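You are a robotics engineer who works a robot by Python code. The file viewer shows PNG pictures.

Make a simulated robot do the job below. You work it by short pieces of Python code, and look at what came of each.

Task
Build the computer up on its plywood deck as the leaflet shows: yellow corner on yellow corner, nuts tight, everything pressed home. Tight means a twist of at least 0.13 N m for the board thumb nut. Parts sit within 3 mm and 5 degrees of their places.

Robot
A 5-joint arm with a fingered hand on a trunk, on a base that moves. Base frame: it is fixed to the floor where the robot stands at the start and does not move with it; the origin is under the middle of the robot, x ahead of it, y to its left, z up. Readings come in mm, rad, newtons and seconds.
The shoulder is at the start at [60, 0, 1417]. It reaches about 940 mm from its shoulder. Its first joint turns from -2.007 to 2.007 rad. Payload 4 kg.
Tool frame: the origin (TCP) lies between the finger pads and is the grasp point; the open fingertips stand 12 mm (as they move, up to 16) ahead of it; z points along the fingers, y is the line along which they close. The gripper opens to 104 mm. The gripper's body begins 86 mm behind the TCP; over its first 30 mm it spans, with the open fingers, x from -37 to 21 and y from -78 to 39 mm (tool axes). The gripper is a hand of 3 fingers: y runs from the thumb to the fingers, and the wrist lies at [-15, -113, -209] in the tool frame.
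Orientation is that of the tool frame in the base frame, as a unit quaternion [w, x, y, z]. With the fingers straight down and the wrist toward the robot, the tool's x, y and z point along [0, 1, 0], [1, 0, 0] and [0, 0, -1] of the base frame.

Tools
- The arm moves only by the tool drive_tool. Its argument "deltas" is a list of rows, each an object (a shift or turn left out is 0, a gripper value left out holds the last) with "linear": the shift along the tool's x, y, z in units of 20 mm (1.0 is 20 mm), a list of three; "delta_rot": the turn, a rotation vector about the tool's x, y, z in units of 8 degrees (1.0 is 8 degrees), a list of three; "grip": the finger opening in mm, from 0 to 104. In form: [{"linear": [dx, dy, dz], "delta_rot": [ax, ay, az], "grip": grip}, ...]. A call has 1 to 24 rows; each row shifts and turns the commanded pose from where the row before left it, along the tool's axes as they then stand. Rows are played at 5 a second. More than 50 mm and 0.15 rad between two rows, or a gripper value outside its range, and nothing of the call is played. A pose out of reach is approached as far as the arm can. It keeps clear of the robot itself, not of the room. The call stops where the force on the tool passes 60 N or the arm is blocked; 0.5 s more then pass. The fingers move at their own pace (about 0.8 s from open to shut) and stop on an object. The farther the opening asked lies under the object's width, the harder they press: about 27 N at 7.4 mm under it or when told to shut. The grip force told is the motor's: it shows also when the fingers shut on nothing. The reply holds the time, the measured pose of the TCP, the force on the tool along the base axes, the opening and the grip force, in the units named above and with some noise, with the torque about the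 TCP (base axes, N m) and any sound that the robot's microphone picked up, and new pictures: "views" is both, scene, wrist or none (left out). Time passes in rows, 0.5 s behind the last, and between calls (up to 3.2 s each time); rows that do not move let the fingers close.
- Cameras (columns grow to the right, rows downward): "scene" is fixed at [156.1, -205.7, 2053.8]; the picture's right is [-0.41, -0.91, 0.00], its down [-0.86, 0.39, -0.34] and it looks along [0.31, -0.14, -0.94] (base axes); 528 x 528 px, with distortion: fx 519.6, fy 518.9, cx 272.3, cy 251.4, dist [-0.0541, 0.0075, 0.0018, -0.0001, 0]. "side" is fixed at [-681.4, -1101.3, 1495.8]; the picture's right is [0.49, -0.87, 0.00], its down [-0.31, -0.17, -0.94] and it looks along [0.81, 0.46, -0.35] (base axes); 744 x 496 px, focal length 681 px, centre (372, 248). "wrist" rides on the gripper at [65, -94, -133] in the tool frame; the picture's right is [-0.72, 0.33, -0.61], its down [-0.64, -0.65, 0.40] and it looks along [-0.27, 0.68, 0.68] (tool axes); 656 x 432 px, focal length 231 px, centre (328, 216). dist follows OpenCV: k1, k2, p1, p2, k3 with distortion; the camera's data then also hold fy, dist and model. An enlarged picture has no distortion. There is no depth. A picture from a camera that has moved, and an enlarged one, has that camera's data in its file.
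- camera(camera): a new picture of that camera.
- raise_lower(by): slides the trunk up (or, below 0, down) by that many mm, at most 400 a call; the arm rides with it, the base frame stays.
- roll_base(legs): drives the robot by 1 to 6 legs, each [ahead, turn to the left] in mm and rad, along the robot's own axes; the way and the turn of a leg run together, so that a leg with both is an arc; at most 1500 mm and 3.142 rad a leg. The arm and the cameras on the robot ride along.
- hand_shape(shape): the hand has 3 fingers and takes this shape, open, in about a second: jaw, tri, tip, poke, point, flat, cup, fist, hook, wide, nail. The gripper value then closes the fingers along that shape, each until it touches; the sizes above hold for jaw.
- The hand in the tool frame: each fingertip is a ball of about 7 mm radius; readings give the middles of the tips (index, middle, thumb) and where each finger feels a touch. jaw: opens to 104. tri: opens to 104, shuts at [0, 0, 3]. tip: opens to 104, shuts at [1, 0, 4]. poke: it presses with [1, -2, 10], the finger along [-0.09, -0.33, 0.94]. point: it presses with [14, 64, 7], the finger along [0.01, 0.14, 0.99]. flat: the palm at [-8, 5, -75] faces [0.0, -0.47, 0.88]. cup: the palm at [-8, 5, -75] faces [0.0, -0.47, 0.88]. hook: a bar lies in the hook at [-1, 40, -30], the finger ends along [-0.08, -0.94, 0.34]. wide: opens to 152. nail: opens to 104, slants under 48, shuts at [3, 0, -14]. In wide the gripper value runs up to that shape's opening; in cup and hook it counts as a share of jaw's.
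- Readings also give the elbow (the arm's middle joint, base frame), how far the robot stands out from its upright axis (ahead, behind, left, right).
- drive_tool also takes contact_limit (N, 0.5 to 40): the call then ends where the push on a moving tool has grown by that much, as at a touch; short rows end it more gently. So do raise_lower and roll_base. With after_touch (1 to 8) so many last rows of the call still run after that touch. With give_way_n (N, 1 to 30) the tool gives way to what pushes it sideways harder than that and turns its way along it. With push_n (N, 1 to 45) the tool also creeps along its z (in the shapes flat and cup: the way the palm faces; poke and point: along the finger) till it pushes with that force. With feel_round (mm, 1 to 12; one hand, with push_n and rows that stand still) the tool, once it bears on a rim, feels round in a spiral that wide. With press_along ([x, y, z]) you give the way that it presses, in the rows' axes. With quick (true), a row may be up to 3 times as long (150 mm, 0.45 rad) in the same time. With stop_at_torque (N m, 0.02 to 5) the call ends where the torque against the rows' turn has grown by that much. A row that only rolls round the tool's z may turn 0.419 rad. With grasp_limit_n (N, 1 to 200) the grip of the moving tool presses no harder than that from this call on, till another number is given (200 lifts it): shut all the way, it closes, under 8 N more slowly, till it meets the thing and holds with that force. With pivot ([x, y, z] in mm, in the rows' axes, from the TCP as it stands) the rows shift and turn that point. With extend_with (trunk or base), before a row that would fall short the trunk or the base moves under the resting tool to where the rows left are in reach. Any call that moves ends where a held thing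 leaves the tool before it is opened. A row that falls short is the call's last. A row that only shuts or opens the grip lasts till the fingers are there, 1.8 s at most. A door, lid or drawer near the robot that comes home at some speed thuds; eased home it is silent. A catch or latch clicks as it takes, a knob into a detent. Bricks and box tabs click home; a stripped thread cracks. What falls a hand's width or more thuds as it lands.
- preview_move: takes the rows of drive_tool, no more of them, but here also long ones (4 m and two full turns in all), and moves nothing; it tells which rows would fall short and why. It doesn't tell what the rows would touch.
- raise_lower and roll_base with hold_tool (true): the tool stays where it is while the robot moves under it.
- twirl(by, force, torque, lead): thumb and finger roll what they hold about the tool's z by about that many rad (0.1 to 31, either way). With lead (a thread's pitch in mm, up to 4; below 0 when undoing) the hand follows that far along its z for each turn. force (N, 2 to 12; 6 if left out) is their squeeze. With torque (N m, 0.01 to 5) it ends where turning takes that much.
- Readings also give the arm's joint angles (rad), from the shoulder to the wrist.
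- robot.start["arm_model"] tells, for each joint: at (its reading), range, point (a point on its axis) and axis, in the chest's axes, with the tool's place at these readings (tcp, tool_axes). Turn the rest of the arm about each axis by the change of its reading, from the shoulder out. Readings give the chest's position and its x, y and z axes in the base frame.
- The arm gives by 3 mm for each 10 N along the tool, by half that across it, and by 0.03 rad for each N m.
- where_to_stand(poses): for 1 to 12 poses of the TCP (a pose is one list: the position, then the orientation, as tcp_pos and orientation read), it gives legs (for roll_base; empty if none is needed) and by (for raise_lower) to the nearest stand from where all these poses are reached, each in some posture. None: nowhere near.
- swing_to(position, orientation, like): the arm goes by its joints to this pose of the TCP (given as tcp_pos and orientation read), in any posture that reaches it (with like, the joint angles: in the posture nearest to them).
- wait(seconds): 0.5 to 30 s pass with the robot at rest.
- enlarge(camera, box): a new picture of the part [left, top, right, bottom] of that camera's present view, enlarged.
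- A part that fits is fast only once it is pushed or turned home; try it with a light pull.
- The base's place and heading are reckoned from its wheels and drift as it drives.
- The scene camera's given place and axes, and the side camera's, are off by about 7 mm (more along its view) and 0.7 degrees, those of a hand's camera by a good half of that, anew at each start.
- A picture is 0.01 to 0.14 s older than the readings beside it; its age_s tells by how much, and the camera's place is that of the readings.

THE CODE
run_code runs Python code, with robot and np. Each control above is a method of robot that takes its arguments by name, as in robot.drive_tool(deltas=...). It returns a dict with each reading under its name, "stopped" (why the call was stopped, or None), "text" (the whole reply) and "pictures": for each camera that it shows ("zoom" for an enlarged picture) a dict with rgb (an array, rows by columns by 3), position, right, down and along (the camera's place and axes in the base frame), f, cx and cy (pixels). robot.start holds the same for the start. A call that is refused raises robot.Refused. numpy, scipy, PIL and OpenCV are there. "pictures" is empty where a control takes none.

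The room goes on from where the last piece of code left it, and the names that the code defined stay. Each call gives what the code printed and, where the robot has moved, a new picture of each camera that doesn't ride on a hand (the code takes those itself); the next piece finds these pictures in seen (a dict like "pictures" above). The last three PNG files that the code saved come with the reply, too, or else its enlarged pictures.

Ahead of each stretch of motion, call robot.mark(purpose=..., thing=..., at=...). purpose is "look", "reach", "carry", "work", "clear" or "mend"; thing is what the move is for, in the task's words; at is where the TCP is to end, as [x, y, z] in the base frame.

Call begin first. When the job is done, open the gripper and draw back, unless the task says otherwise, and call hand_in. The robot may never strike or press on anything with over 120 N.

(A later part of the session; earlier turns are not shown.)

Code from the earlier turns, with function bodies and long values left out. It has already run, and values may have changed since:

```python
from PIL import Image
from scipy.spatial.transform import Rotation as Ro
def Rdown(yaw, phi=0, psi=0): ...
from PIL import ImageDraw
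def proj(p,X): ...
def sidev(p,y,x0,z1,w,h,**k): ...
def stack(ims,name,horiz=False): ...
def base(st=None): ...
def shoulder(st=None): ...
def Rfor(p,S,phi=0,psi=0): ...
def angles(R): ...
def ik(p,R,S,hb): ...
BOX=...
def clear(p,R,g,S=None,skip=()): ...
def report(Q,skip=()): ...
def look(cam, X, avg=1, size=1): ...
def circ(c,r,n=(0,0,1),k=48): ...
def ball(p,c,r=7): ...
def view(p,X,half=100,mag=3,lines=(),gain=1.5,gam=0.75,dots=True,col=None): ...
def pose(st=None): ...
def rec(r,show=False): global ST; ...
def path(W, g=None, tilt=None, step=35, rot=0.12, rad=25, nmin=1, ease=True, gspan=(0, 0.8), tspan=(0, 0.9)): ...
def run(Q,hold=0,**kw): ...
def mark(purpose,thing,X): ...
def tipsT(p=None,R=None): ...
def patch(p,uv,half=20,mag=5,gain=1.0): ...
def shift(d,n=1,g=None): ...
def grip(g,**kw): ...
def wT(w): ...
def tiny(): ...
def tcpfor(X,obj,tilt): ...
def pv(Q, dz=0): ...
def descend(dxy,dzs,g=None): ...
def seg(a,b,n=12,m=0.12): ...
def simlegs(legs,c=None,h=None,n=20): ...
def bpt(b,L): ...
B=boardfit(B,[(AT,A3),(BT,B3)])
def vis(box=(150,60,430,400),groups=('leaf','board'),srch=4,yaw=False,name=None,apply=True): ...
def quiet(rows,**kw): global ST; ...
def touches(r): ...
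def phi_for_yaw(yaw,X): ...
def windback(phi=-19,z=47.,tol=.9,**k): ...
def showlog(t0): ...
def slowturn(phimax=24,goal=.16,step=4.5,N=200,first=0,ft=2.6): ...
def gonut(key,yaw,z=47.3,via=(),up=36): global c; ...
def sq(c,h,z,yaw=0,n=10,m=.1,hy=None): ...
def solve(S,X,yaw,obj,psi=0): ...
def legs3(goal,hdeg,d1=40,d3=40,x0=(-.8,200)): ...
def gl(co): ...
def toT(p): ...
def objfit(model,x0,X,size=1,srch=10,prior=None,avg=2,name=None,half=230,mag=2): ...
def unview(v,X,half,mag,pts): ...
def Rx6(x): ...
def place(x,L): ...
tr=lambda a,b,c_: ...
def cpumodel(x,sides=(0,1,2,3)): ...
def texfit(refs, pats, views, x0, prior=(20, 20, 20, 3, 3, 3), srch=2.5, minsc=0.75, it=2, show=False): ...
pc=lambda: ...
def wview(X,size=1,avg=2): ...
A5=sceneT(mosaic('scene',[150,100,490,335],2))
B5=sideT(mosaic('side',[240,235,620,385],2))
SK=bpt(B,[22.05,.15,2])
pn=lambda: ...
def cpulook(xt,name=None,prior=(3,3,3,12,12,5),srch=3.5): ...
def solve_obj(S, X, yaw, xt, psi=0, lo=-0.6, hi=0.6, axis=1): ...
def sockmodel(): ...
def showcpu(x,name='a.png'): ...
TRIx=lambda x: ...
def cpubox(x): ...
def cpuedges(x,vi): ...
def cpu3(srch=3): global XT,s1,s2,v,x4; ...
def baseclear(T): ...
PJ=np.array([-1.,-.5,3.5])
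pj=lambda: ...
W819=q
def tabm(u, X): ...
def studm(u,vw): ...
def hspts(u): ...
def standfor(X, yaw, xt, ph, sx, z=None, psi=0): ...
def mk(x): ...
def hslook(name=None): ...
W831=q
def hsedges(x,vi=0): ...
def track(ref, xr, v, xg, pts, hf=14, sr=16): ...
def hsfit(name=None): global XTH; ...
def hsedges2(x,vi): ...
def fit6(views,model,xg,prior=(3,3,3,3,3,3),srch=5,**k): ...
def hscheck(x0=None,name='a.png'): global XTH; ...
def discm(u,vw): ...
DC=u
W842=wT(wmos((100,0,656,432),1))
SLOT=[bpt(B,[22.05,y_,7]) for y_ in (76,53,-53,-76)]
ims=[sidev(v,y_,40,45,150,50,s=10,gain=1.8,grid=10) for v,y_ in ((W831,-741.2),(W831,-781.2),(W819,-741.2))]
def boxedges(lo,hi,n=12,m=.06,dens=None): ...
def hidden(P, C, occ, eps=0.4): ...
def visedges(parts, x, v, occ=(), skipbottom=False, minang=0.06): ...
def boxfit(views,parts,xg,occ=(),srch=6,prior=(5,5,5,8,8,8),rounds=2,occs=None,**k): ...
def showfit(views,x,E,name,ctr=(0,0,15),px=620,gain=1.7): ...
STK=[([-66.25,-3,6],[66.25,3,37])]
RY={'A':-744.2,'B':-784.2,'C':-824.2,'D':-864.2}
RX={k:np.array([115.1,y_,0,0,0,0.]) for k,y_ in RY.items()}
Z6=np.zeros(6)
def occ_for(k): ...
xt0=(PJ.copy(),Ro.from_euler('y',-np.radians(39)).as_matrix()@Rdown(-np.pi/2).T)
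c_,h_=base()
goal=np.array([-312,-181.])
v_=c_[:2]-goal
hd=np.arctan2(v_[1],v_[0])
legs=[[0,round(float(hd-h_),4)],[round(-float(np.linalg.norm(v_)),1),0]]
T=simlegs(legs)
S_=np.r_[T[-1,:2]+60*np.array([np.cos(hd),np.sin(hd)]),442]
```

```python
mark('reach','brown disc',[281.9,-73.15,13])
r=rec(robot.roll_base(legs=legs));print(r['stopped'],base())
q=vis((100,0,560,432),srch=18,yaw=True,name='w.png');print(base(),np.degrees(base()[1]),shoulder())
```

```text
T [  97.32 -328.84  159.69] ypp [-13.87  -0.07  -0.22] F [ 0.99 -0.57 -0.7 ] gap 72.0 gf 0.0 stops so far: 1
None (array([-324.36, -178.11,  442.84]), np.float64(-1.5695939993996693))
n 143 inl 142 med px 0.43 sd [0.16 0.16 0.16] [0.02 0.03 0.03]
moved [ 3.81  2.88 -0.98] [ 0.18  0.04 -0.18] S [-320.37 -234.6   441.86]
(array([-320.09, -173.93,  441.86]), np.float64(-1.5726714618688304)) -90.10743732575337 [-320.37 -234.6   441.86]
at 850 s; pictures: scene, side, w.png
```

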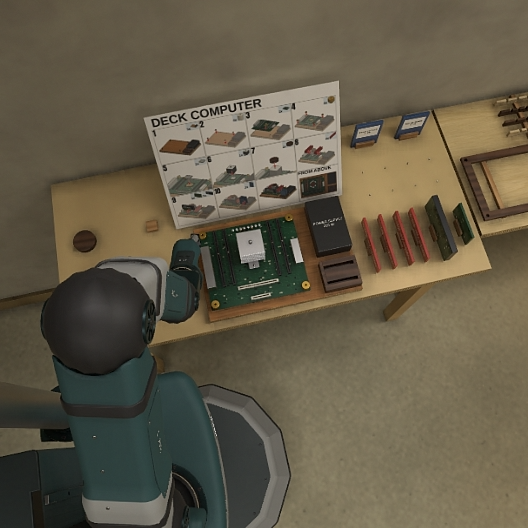

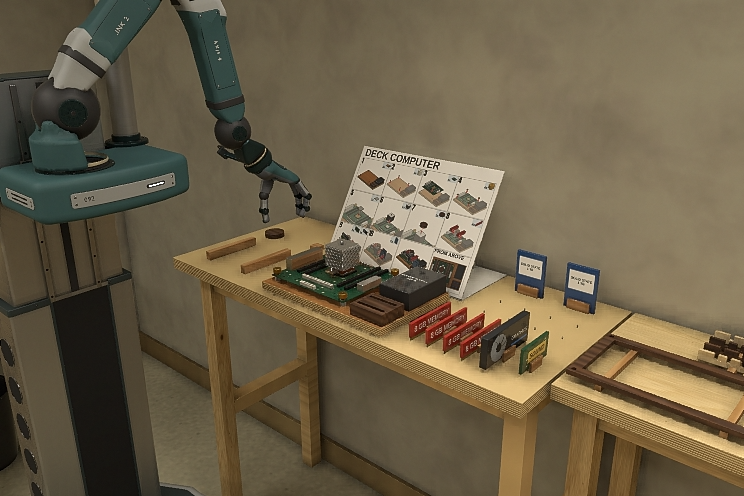

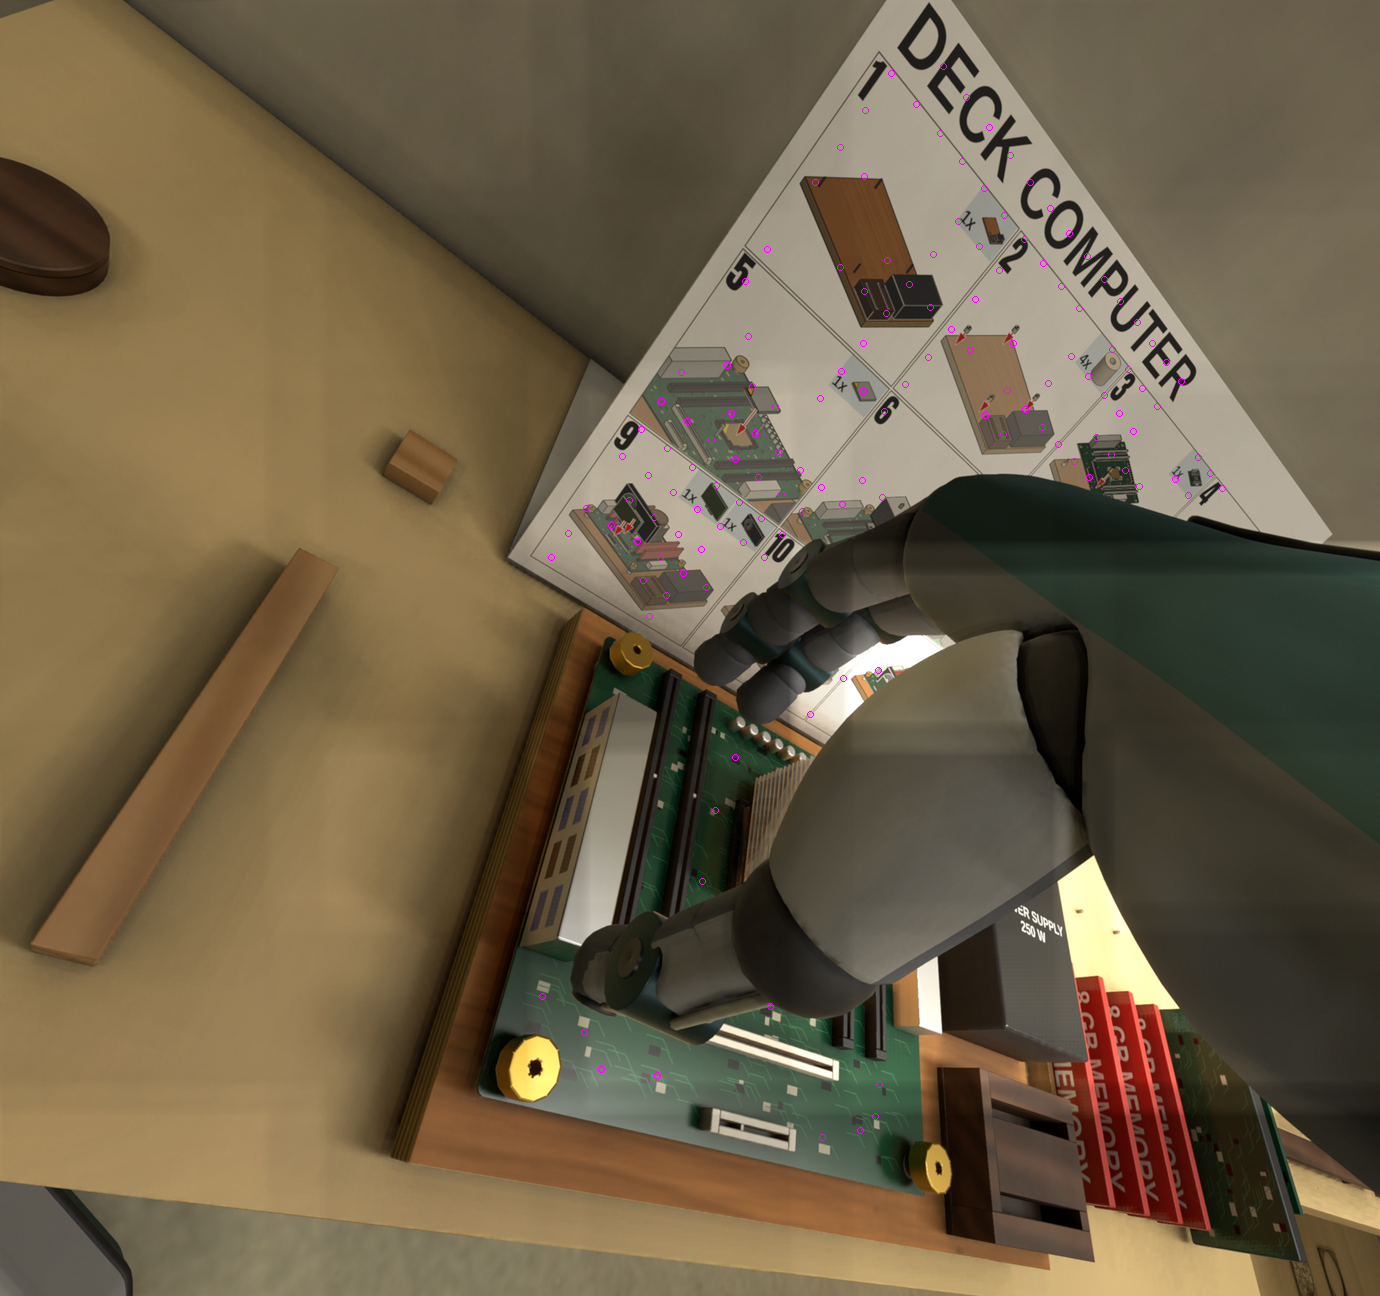

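```python
DOBJ=np.array([-2.3,-.3,0]);G=tcpfor([DC[0],DC[1],13.6],DOBJ,(0,0));print(G)
Q=path([G+[-25,-35,70],G+[0,0,20]],g=70,tilt=(0,0),rad=45);report(Q);print(pv(Q))
mark('reach','brown disc',G)
r=run(Q,hold=1)
q=vis((100,0,560,432),groups=('leaf','board'),srch=6,apply=False,name='w.png')
print(tipsT())
```

```text
[281.62 -70.85  13.6 ]
rows 12 clear (22.3, 'table', 1, 11) | q (array([-1.81,  0.59,  1.55, -0.46, -0.  ]), array([-1.36,  1.15,  2.36, -0.2 , -0.  ]), 548)
every row is in reach
T [281.42 -70.58  33.71] ypp [13.81  0.07  0.01] F [ 0.07  0.21 -0.2 ] gap 70.3 gf 0.1 stops so far: 1
few 0
[[321.24 -54.92  29.41]
 [325.08 -71.38  29.79]
 [239.66 -81.66  30.81]]
at 853 s; pictures: scene, side, 5275_zoom.png, 5276_zoom.png, 5277_zoom.png
```

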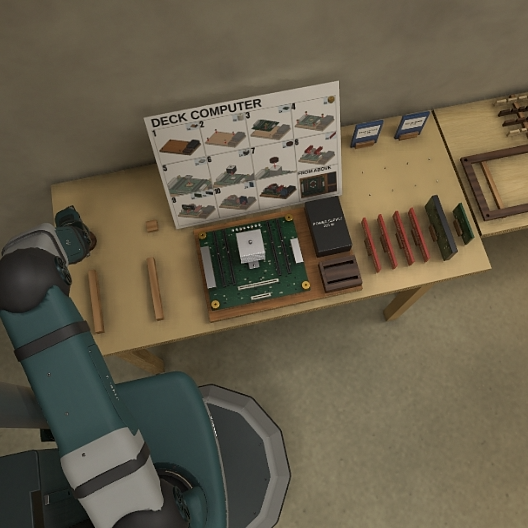

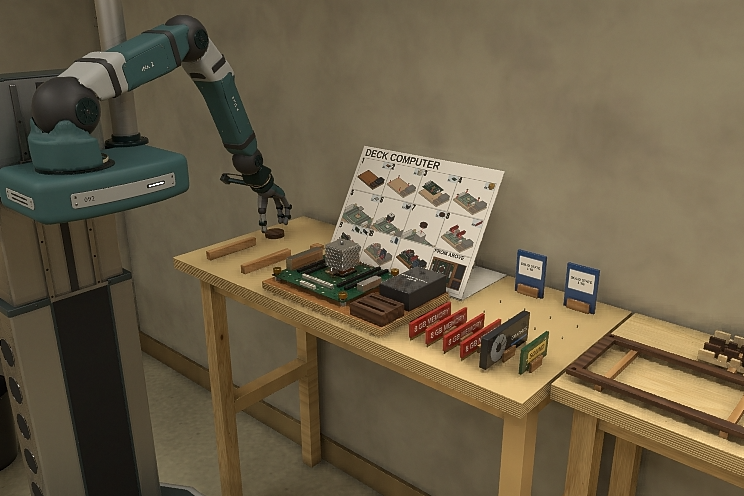

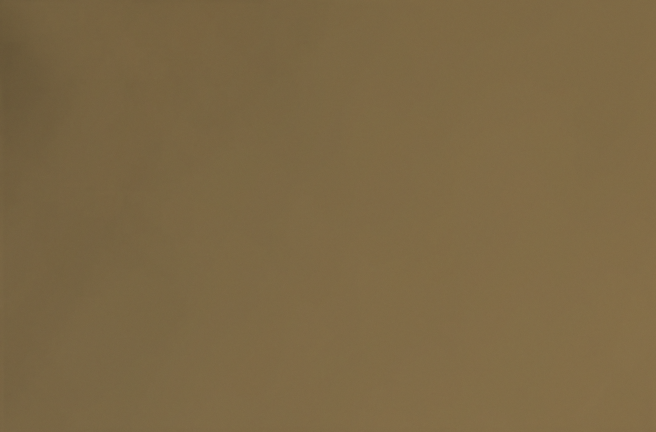

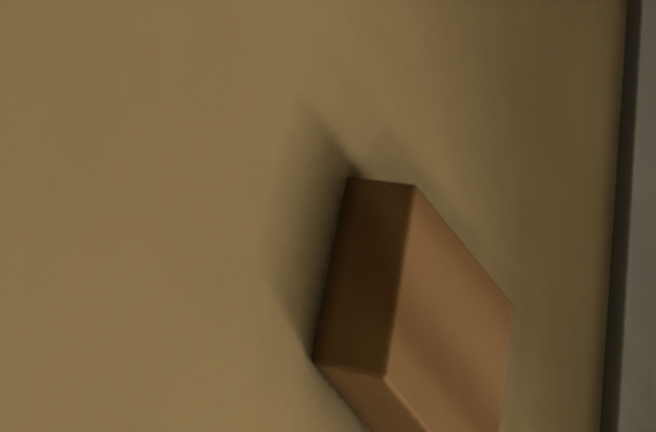

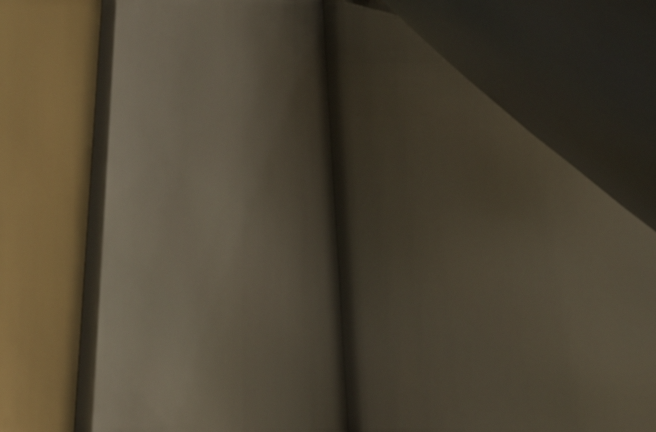

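```python
w=wview([DC[0],DC[1],10],2,1);sd_=look('side',[DC[0],DC[1],15],2)
L=[circ([DC[0],DC[1],13.57],27.08),circ([DC[0],DC[1],0],27.08)]
bl=lambda v:[ball(v,t_,r_) for t_,r_ in zip(tipsT(),(6.8,6.8,8))]
stack([view(w,[DC[0],DC[1],10],400,1.1,L+bl(w),gain=2.5),view(sd_,[DC[0],DC[1],15],140,3,L+bl(sd_),gain=2.2)],'a.png',True)
```

```text
at 853 s; pictures: a.png
```

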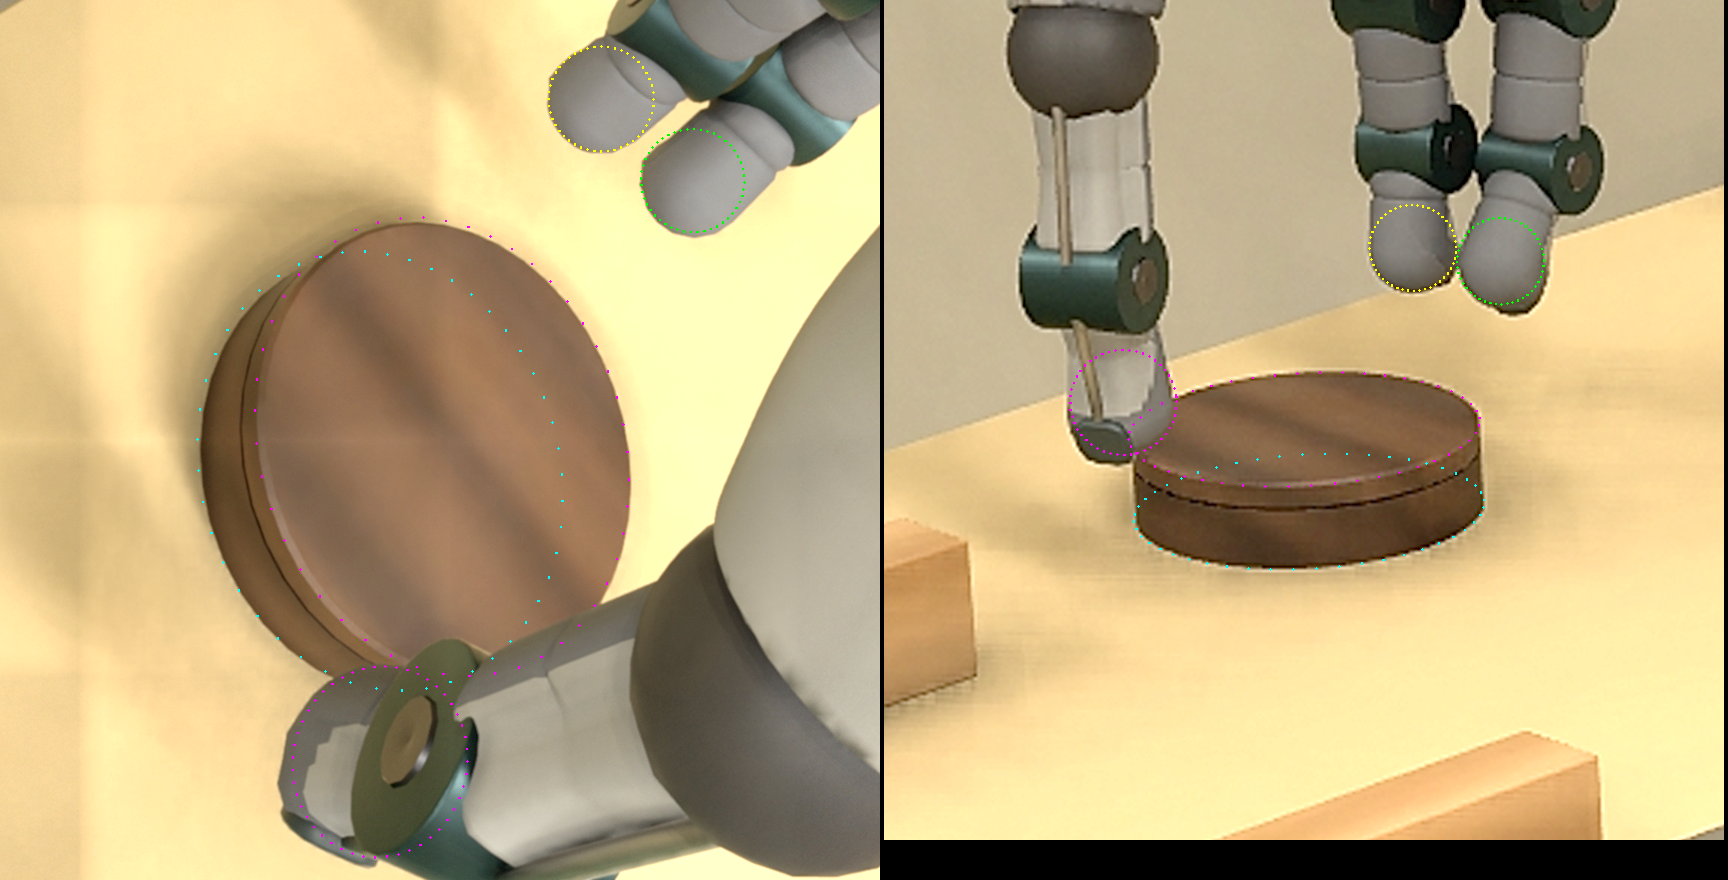

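```python
p_,R_=pose();d=G+[0,-.5,0]-p_
Q=[shift(d*k)[0] for k in (.45,.75,.92,1)]
Q=[(a,b,None) for a,b,_ in Q]
r=run(Q,contact_limit=4);print(r['stopped'],tipsT())
if not r['stopped']:
    r=grip(40,grasp_limit_n=14);print(r['fingertips'],touches(r));print(tipsT())
w=wview([DC[0],DC[1],10],2,1);sd_=look('side',[DC[0],DC[1],15],2)
stack([view(w,[DC[0],DC[1],10],400,1.1,L+bl(w),gain=2.5),view(sd_,[DC[0],DC[1],15],140,3,L+bl(sd_),gain=2.2)],'a.png',True)
```

```text
T [281.24 -70.62  13.19] ypp [13.81  0.06  0.12] F [ 0.07 -0.5  -0.2 ] gap 70.3 gf 0.0 stops so far: 1
None [[321.04 -54.96   8.8 ]
 [324.88 -71.42   9.19]
 [239.47 -81.71  10.38]]
T [281.24 -70.62  13.19] ypp [13.81  0.06  0.12] F [ 0.4   0.06 -0.2 ] gap 46.8 gf 14.3 mean force: [0.08, 0.01, -0.2] touch: [[5.0, 25.9, 4.2], [-9.0, 26.2, 4.4], [0.0, -26.9, 2.8]] stops so far: 1
[[6.2, 29.8, 3.9], [-10.8, 29.6, 3.6], [0.0, -32.0, 3.1]] [[5.0, 25.9, 4.2], [-9.0, 26.2, 4.4], [0.0, -26.9, 2.8]]
[[308.69 -57.49   9.23]
 [312.55 -74.04   9.51]
 [250.15 -78.26  10.16]]
at 855 s; pictures: scene, side, a.png
```

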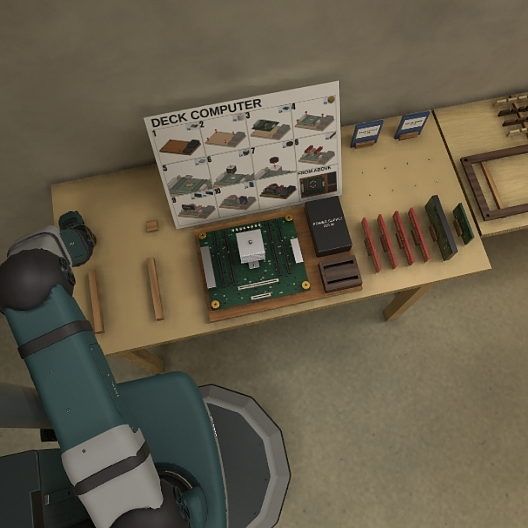

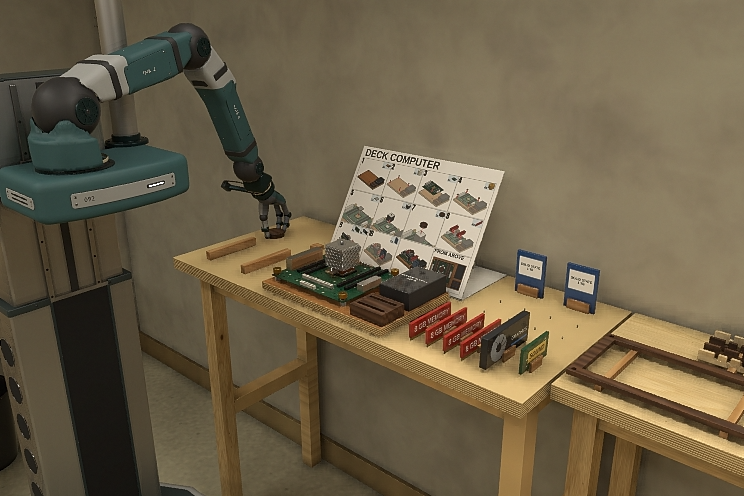

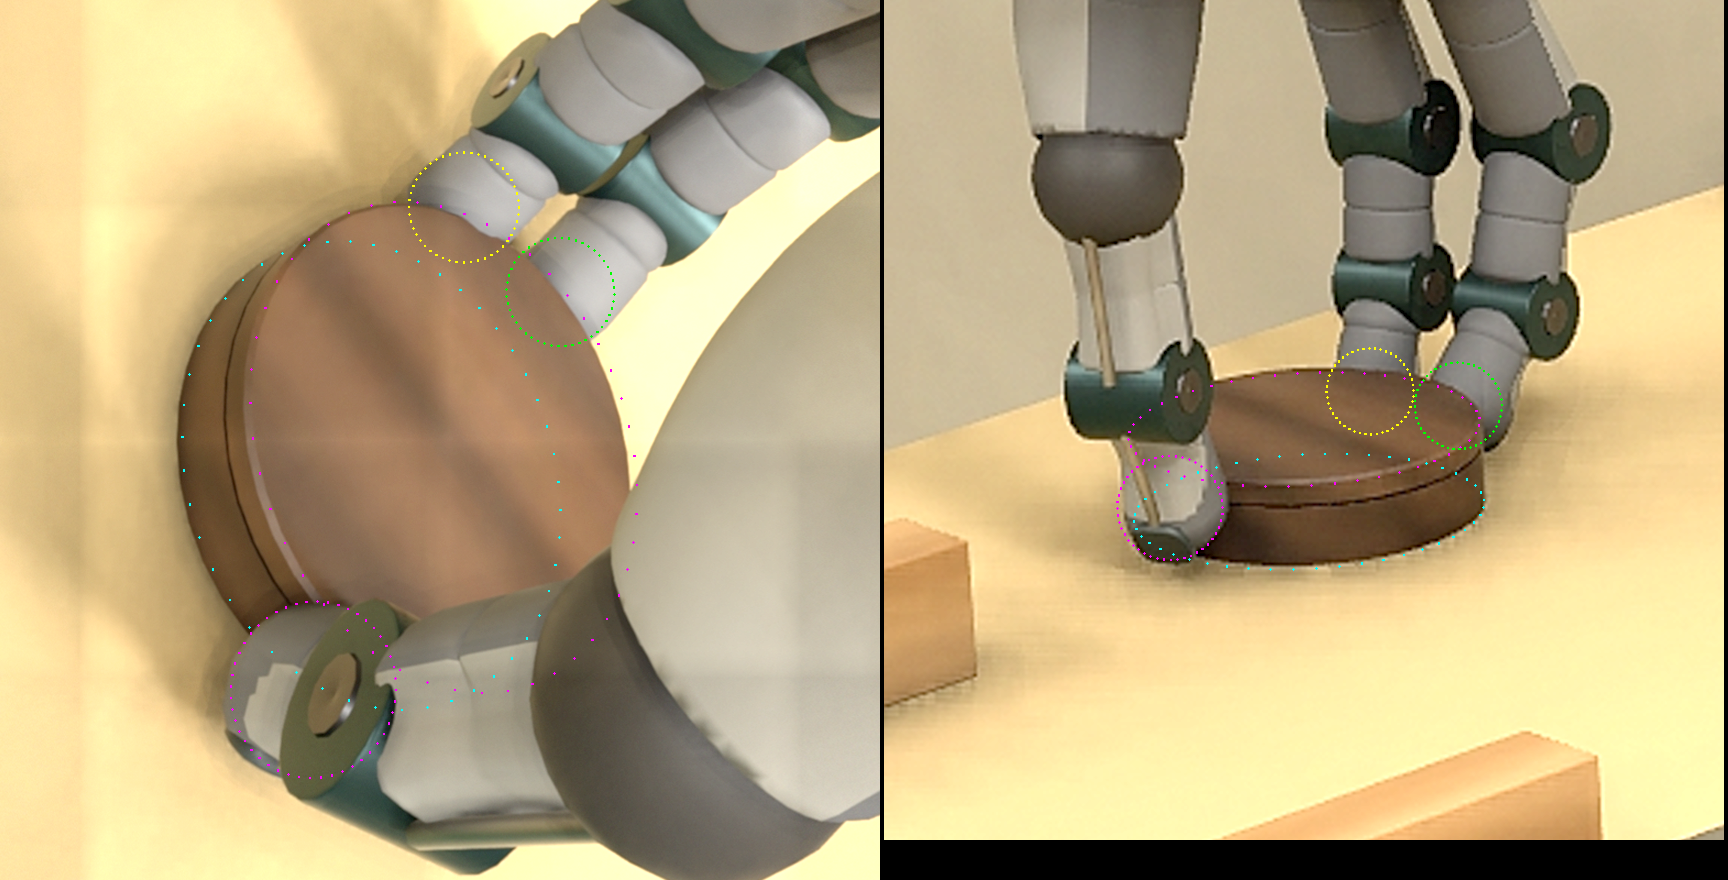

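```python
PINX=np.array([SK[0]+.14,SK[1]-.07,103.6])
p_,R_=pose();Hh=tcpfor(PINX+[0,0,13.2+15],DOBJ,(0,0));print(Hh)
Q=path([p_+[-3,-3,70],[215,-260,150],Hh+[3,14,12],Hh],tilt=(0,0),rad=50,step=32);report(Q);print(pv(Q))
mark('carry','brown disc',Hh-[0,0,15])
r=run(Q,hold=1);print(r['fingertips'],touches(r))
q=vis((100,0,560,432),srch=6,name='w.png')
```

```text
[ 155.3  -459.84  131.8 ]
rows 17 clear (16.5, 'hs', 1, 16) | q (array([-1.81,  0.71,  1.55, -0.31, -0.  ]), array([-1.1 ,  1.15,  2.08, -0.18,  0.  ]), 548)
every row is in reach
T [ 154.5  -460.55  131.26] ypp [-27.1    0.06   0.18] F [-0.69 -0.1  -0.1 ] gap 45.3 gf 13.8 touch: [[5.3, 24.7, 4.7], [-8.5, 24.1, 4.7], [0.1, -27.2, 3.4]] stops so far: 1
[[6.6, 28.3, 4.7], [-10.8, 29.6, 3.6], [0.0, -32.0, 3.1]] [[5.3, 24.7, 4.7], [-8.5, 24.1, 4.7], [0.1, -27.2, 3.4]]
n 187 inl 185 med px 0.52 sd [0.13 0.12 0.14] [0.02 0.03 0.02]
moved [-0.09 -0.19  0.17] [ 0.13 -0.03  0.05] S [-320.86 -234.47  442.03]
at 859 s; pictures: scene, side, w.png
```

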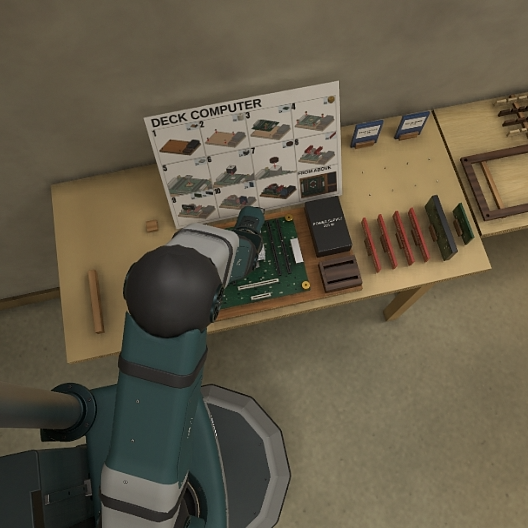

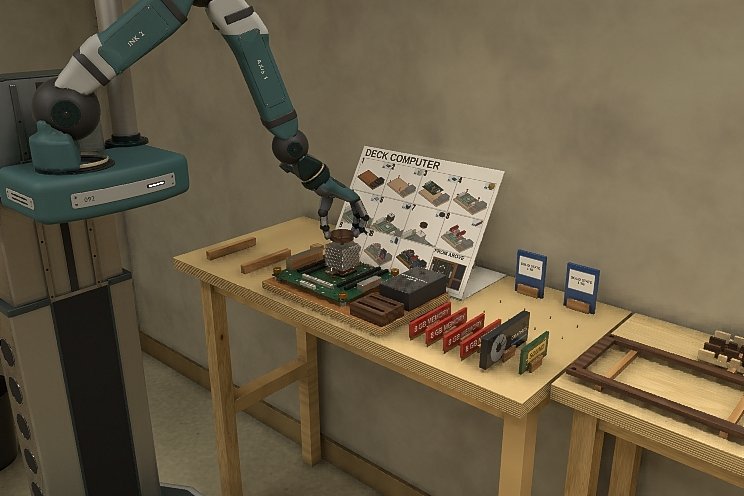

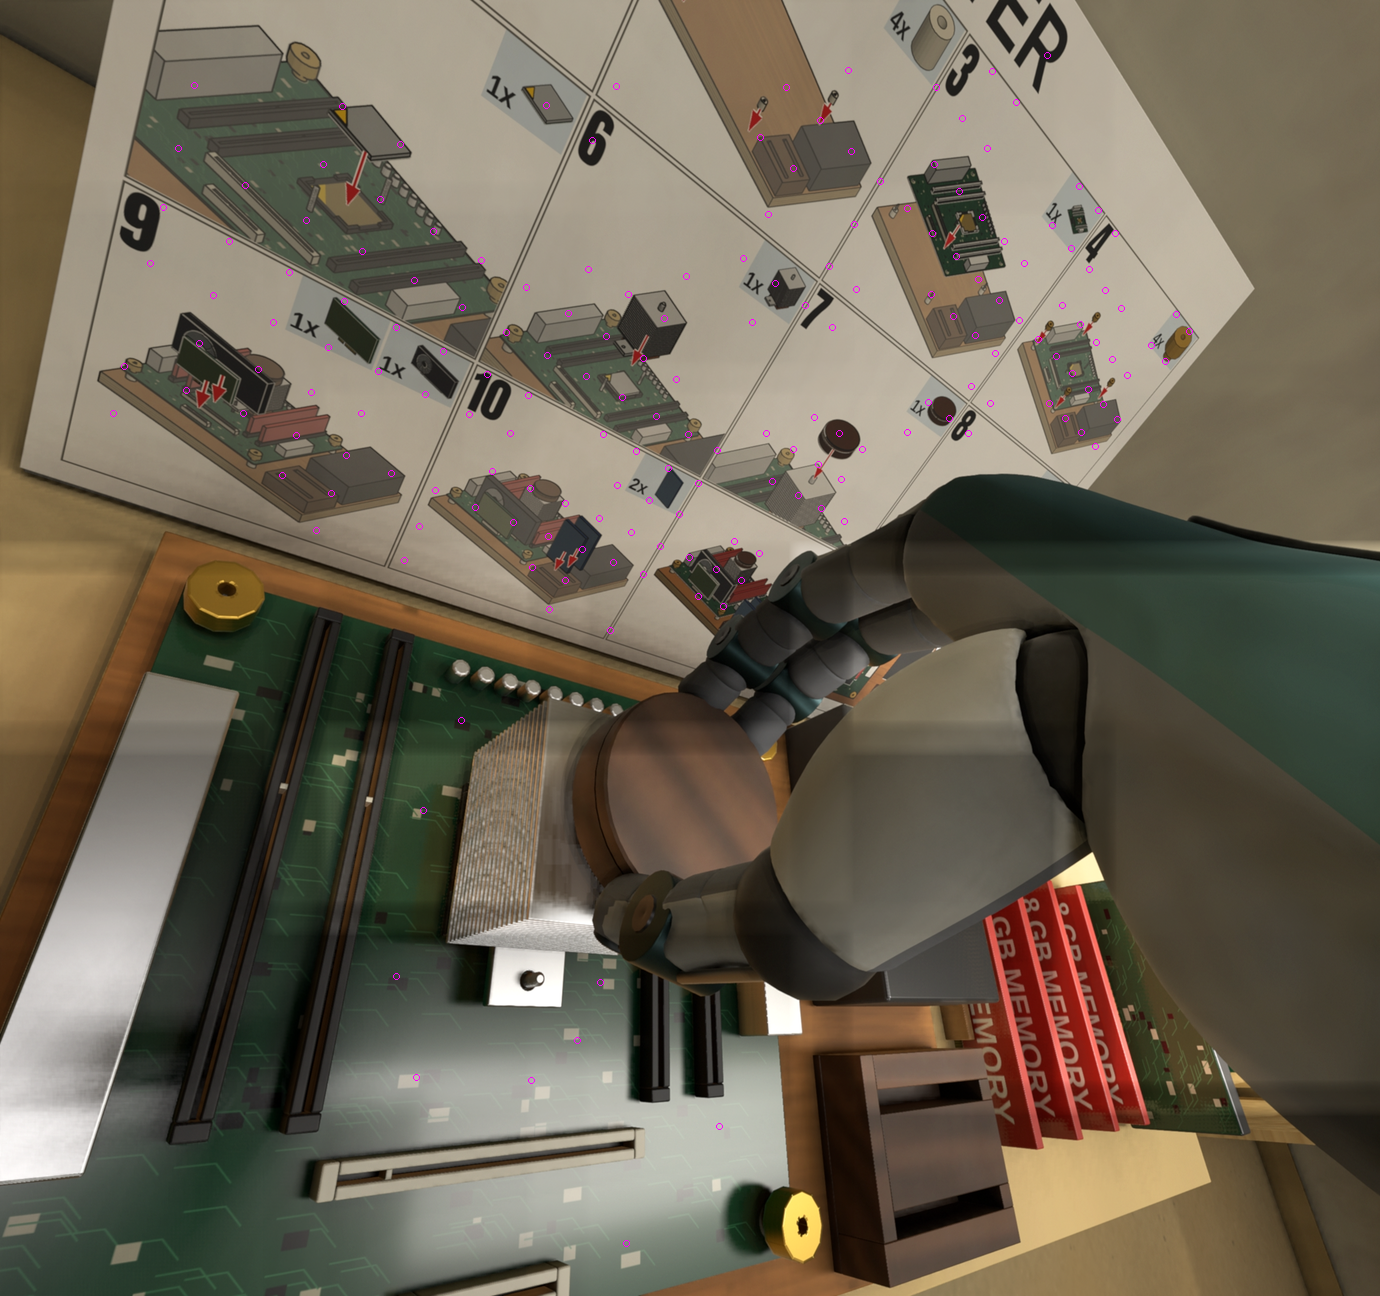

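```python
W859=wT(q)
w=wview(PINX+[0,0,20],2,2);sd_=look('side',PINX+[0,0,15],3)
def tipocc(e=1.5): return [(t_,r_+e) for t_,r_ in zip(tipsT(),(6.8,6.8,8.5))]
def handocc(e=1.0):
    p_,R_=pose();t=np.array(ST['fingertips']);out=[]
    for k,s_,r_ in ((0,1,7.5),(1,1,7.5),(2,-1,9)):
        J=[t[k],t[k]+[0,s_*4.6,-13],t[k]+[0,s_*17,-32],np.array([t[k][0],30,-70])] if k<2 else [t[k],t[k]+[0,-7.5,-19.5],np.array([0,t[k][1]*.5-31,-52]),np.array([0,-52,-92])]
        rr=[r_,r_+1.5,r_+3,r_+5] if k<2 else [9.5,12,15,24]
        for i in range(3):
            for u in np.linspace(0,1,6): out.append((p_+R_@(J[i]*(1-u)+J[i+1]*u),rr[i]*(1-u)+rr[i+1]*u+e))
    return out
def discedges(x,v,occ):
    C=np.array(v['position']);cl=(C-x[:3])@Rx6(x);out=[]
    for z_,fr_ in ((13.57,False),(9.8,True),(0,True)):
        P=circ([0,0,z_],27.08,k=90)[:-1];m=~hidden(place(x,P),C,occ)
        if fr_: m&=((cl-P)[:,:2]*P[:,:2]).sum(1)/np.linalg.norm((cl-P)[:,:2],axis=1)/27>.15
        if z_==9.8: continue
        idx=np.where(m)[0]
        for s_ in np.split(idx,np.where(np.diff(idx)>1)[0]+1):
            if len(s_)>=3: out.append(P[s_])
    return out
p_,R_=pose();xg=np.r_[p_+R_@[-2.3,-1.2,13.6],0,0,0];vs=[w,sd_]
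for it in range(2):
    E=[discedges(xg,v,handocc()) for v in vs]
    xg,inf=fit6(vs,lambda x_,vi:[place(x_,P) for P in E[vi]],xg,prior=(3,3,3,6,6,.01),srch=8 if it==0 else 3)
print(xg,inf,'off',xg[:3]-PINX,'tilt',np.degrees(xg[3:]/100))
HSP=[([-28,-28,-50],[28,28,0])];xh=np.r_[PINX,0,0,np.radians(-1.4)*100]
Lh_=[place(xh,P) for P in sq([0,0],28,0,n=20,m=.02)]
stack([view(v,PINX+[0,0,14],hf_,mg,[place(xg,P) for P in e]+Lh_+[circ(PINX+[0,0,z_],4,k=16) for z_ in (0,8)],gain=1.8,col=1,dots=True) for v,e,hf_,mg in zip(vs,E,(400,150),(1.15,3))],'a.png',True)
```

```text
[ 152.62 -462.1   117.88    2.19   -1.13    0.  ] (153, 144, 0.46) off [-1.37 -0.35 14.28] tilt [ 1.25 -0.65  0.  ]
at 859 s; pictures: a.png
```

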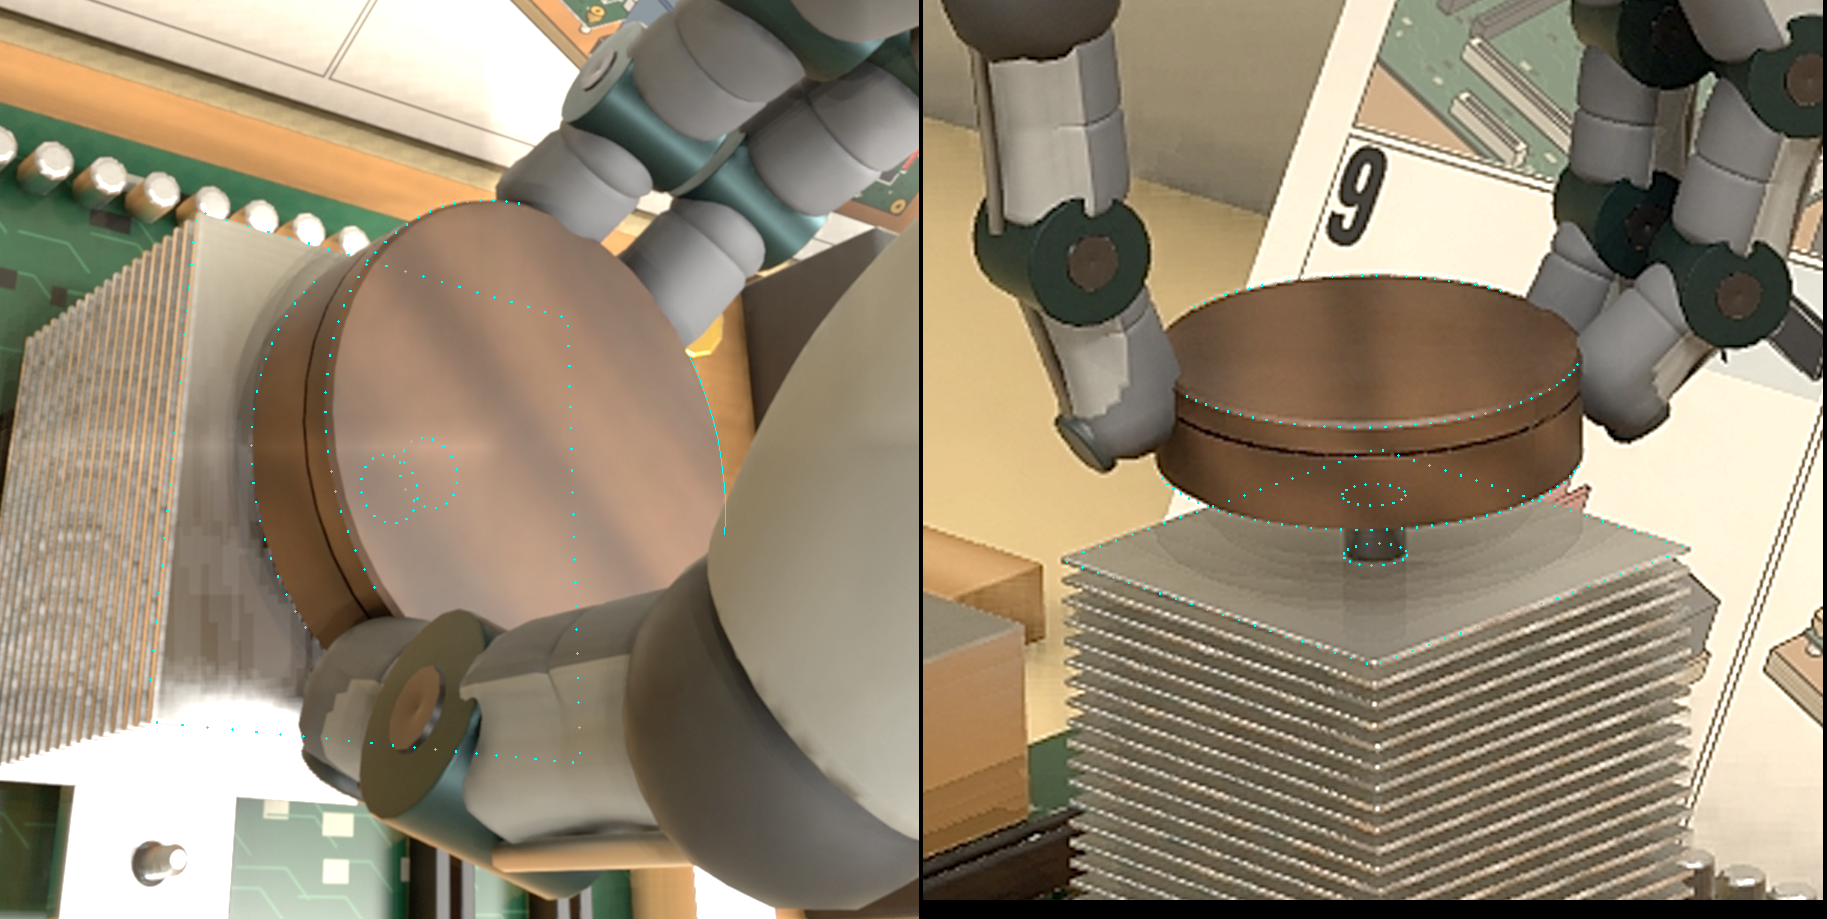

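```python
p_,R_=pose();XTD=((xg[:3]-p_)@R_,R_.T@Rx6(xg))
def held(xt):
    p_,R_=pose();return np.r_[p_+R_@xt[0],Ro.from_matrix(R_@xt[1]).as_rotvec()*100]
Q=descend([1.37,.35],[1.5,3,5,7,9,11,13,14.5,16])
r=run(Q,contact_limit=6);print(r['stopped'],held(XTD)[:3]-PINX,r['fingertips'],touches(r))
sd_=look('side',PINX+[0,0,15],2);view(sd_,PINX+[0,0,14],150,3,[place(held(XTD),circ([0,0,z_],27.08)) for z_ in (0,13.57)],gain=1.8).save('a.png')
```

```text
T [ 156.66 -460.7   117.24] ypp [-26.99   0.06   0.18] F [-1.    1.37  2.1 ] gap 45.7 gf 14.4 touch: [[5.3, 25.2, 2.3], [-8.7, 25.2, 4.1], [-1.4, -26.7, 3.0]] stops so far: 1
None [ 0.88 -0.32  0.09] [[6.6, 28.3, 4.7], [-12.3, 29.1, 4.2], [0.0, -32.0, 3.1]] [[5.3, 25.2, 2.3], [-8.7, 25.2, 4.1], [-1.4, -26.7, 3.0]]
at 861 s; pictures: scene, side, a.png
```

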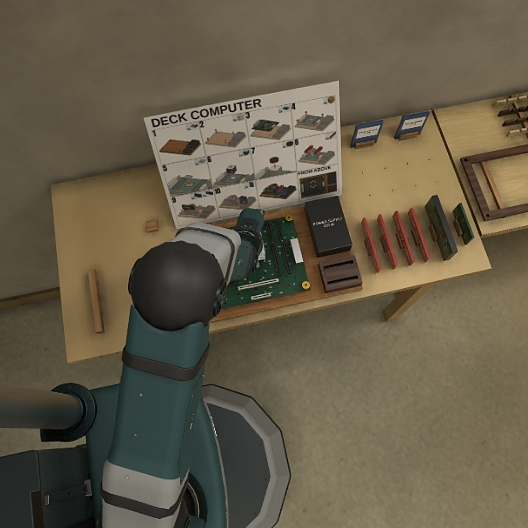

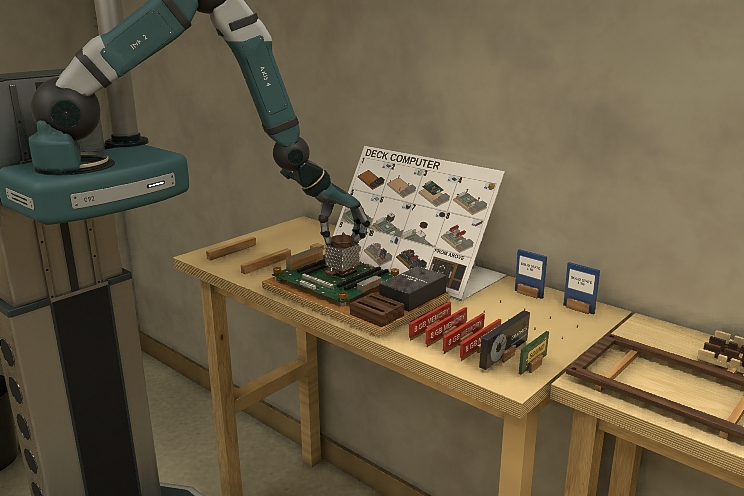

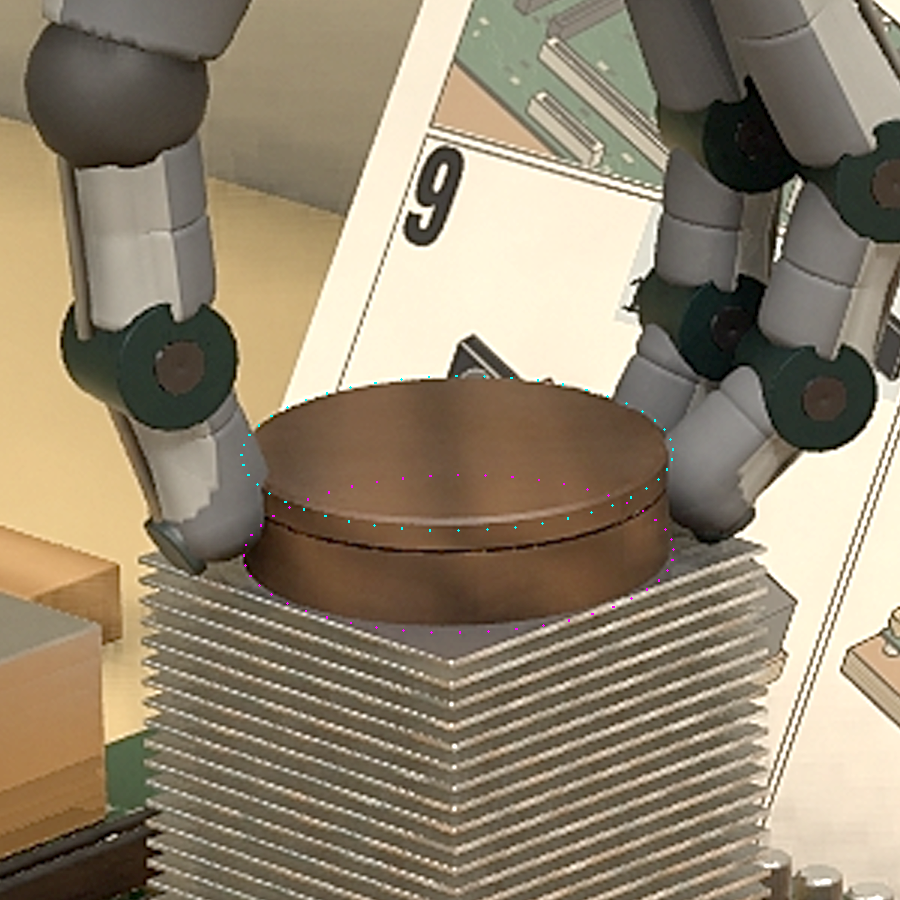

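```python
mark('work','brown disc',pose()[0]-[0,0,2])
Q=descend([-.5,.4],[1,2,3,4,5,6])
r=run(Q,contact_limit=12);print(r['stopped'],held(XTD)[:3]-PINX,r['fingertips'],touches(r))
sd_=look('side',PINX+[0,0,15],2);view(sd_,PINX+[0,0,14],150,3,[circ(PINX+[0,0,z_],27.08) for z_ in (0,13.57)],gain=1.8).save('a.png')
```

```text
T [ 157.28 -461.09  114.74] ypp [-26.89  -0.    -0.68] F [0.94 2.66 9.6 ] gap 45.6 gf 14.3 touch: [[5.5, 24.2, 1.1], [-8.3, 25.8, 6.9], [0.6, -28.6, 2.0]] heard: snap stops so far: 1
None [ 1.68 -0.82 -2.42] [[5.9, 27.8, 4.0], [-10.7, 27.9, 3.2], [0.5, -31.8, 2.0]] [[5.5, 24.2, 1.1], [-8.3, 25.8, 6.9], [0.6, -28.6, 2.0]]
at 862 s; pictures: scene, side, a.png
```

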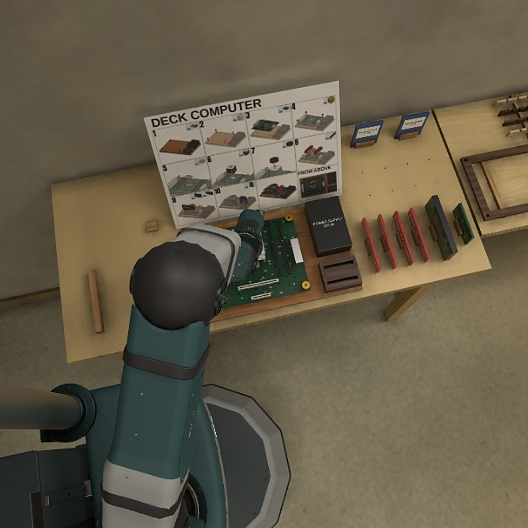

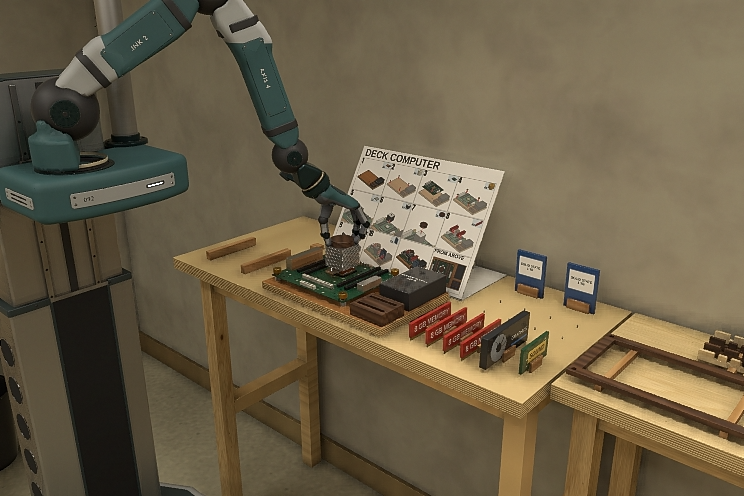

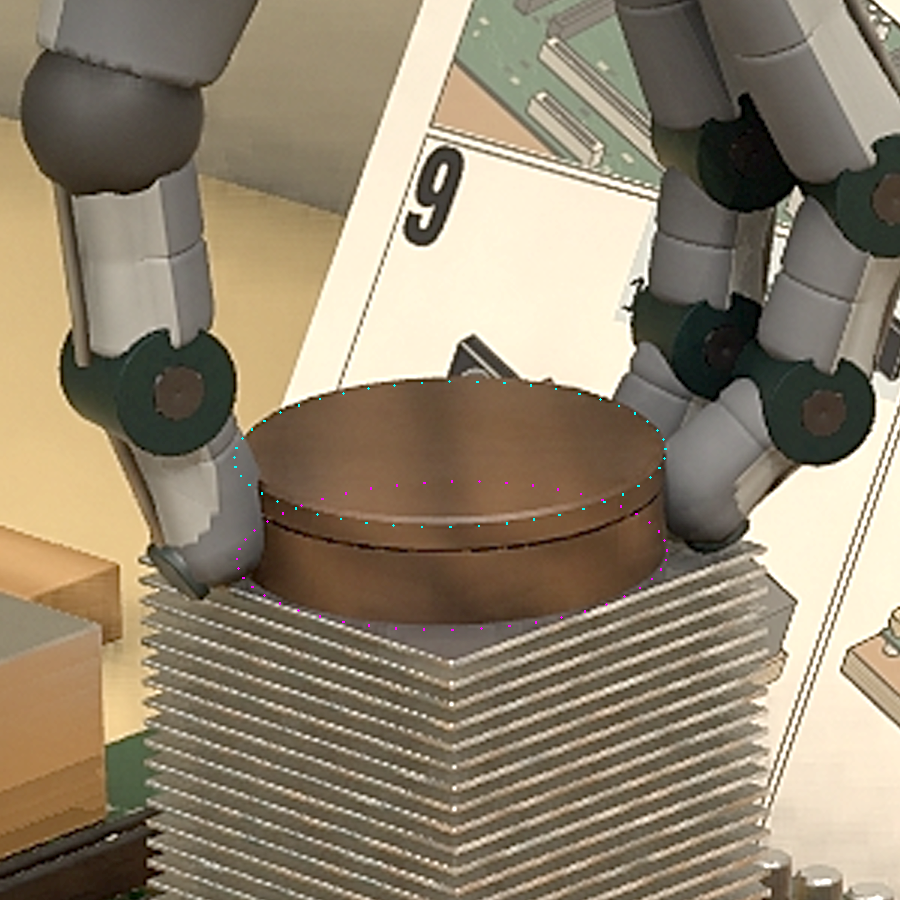

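```python
BOX['disc']=([126.9,-488.9,100],[181.1,-434.6,117.5]);BOX.pop('hspin',None);BOX.pop('ram',None)
for k in 'ABCD': BOX['r'+k]=([48.5,RX[k][1]-4,0],[181.5,RX[k][1]+4,37.3])
IDX=np.array([6.4,0,3.9])
def ramgrip(k,dx,S=None,zi=33.3):
    S=shoulder() if S is None else S
    X=place(RX[k],[dx+5,0,zi]);return solve(S,X,-90,IDX)
ph,G,RG=ramgrip('A',0);print(np.degrees(ph),G,ik(G,RG,shoulder(),base()[1]))
print(G+np.array([[6.4,10,3.9],[-11,10,4.2],[0,-11,3.1]])@RG.T)
xt=((np.r_[RX['A'][:3]]-G)@RG,RG.T)
for i,dx in ((0,0),(1,-30),(2,-20),(2,-30),(3,0)):
    xt=(((np.r_[RX['A'][:3]]-[dx,0,0])-G)@RG,RG.T)
    S_,p_,R_=standfor(SLOT[i]-[0,0,6],-.52,xt,ph,-320)
    print(i,dx,S_,p_,clear(p_,R_,3,S_),ik(p_,R_,S_,-np.pi/2)[::2])
tiny()
```

```text
35.021652963427094 [ 112.32 -744.19   32.77] (array([-0.65,  1.26,  1.51, -0.48,  0.86]), array([-120.16, -499.41,  511.48]), np.float64(557.4836009279622))
[[ 119.8  -754.19   33.25]
 [ 105.72 -754.19   23.02]
 [ 114.1  -733.19   30.23]]
0 0 [-320.    185.03  443.03] [ 152.09 -385.41   69.41] (1.8, 'io', 8) (array([-0.64,  1.29,  1.25, -0.25,  0.86]), np.float64(606.8884834855343))
1 -30 [-320.    121.89  443.03] [ 121.88 -408.13   69.41] (-3.0, 'hs', 2) (array([-0.64,  1.19,  1.49, -0.4 ,  0.86]), np.float64(559.8568685549211))
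2 -20 [-320.     27.91  443.03] [ 130.93 -514.22   69.41] (-2.9, 'hs', 9) (array([-0.64,  1.22,  1.43, -0.36,  0.86]), np.float64(573.8802428909217))
2 -30 [-320.     14.62  443.03] [ 120.93 -514.13   69.41] (5.8, 'hs', 9) (array([-0.64,  1.19,  1.5 , -0.41,  0.86]), np.float64(558.3811531493925))
3 0 [-320.     31.21  443.03] [ 150.72 -537.4    69.41] (-0.3, 'disc', 10) (array([-0.64,  1.28,  1.26, -0.26,  0.86]), np.float64(604.7464906481122))
at 862 s; pictures: t.png
```

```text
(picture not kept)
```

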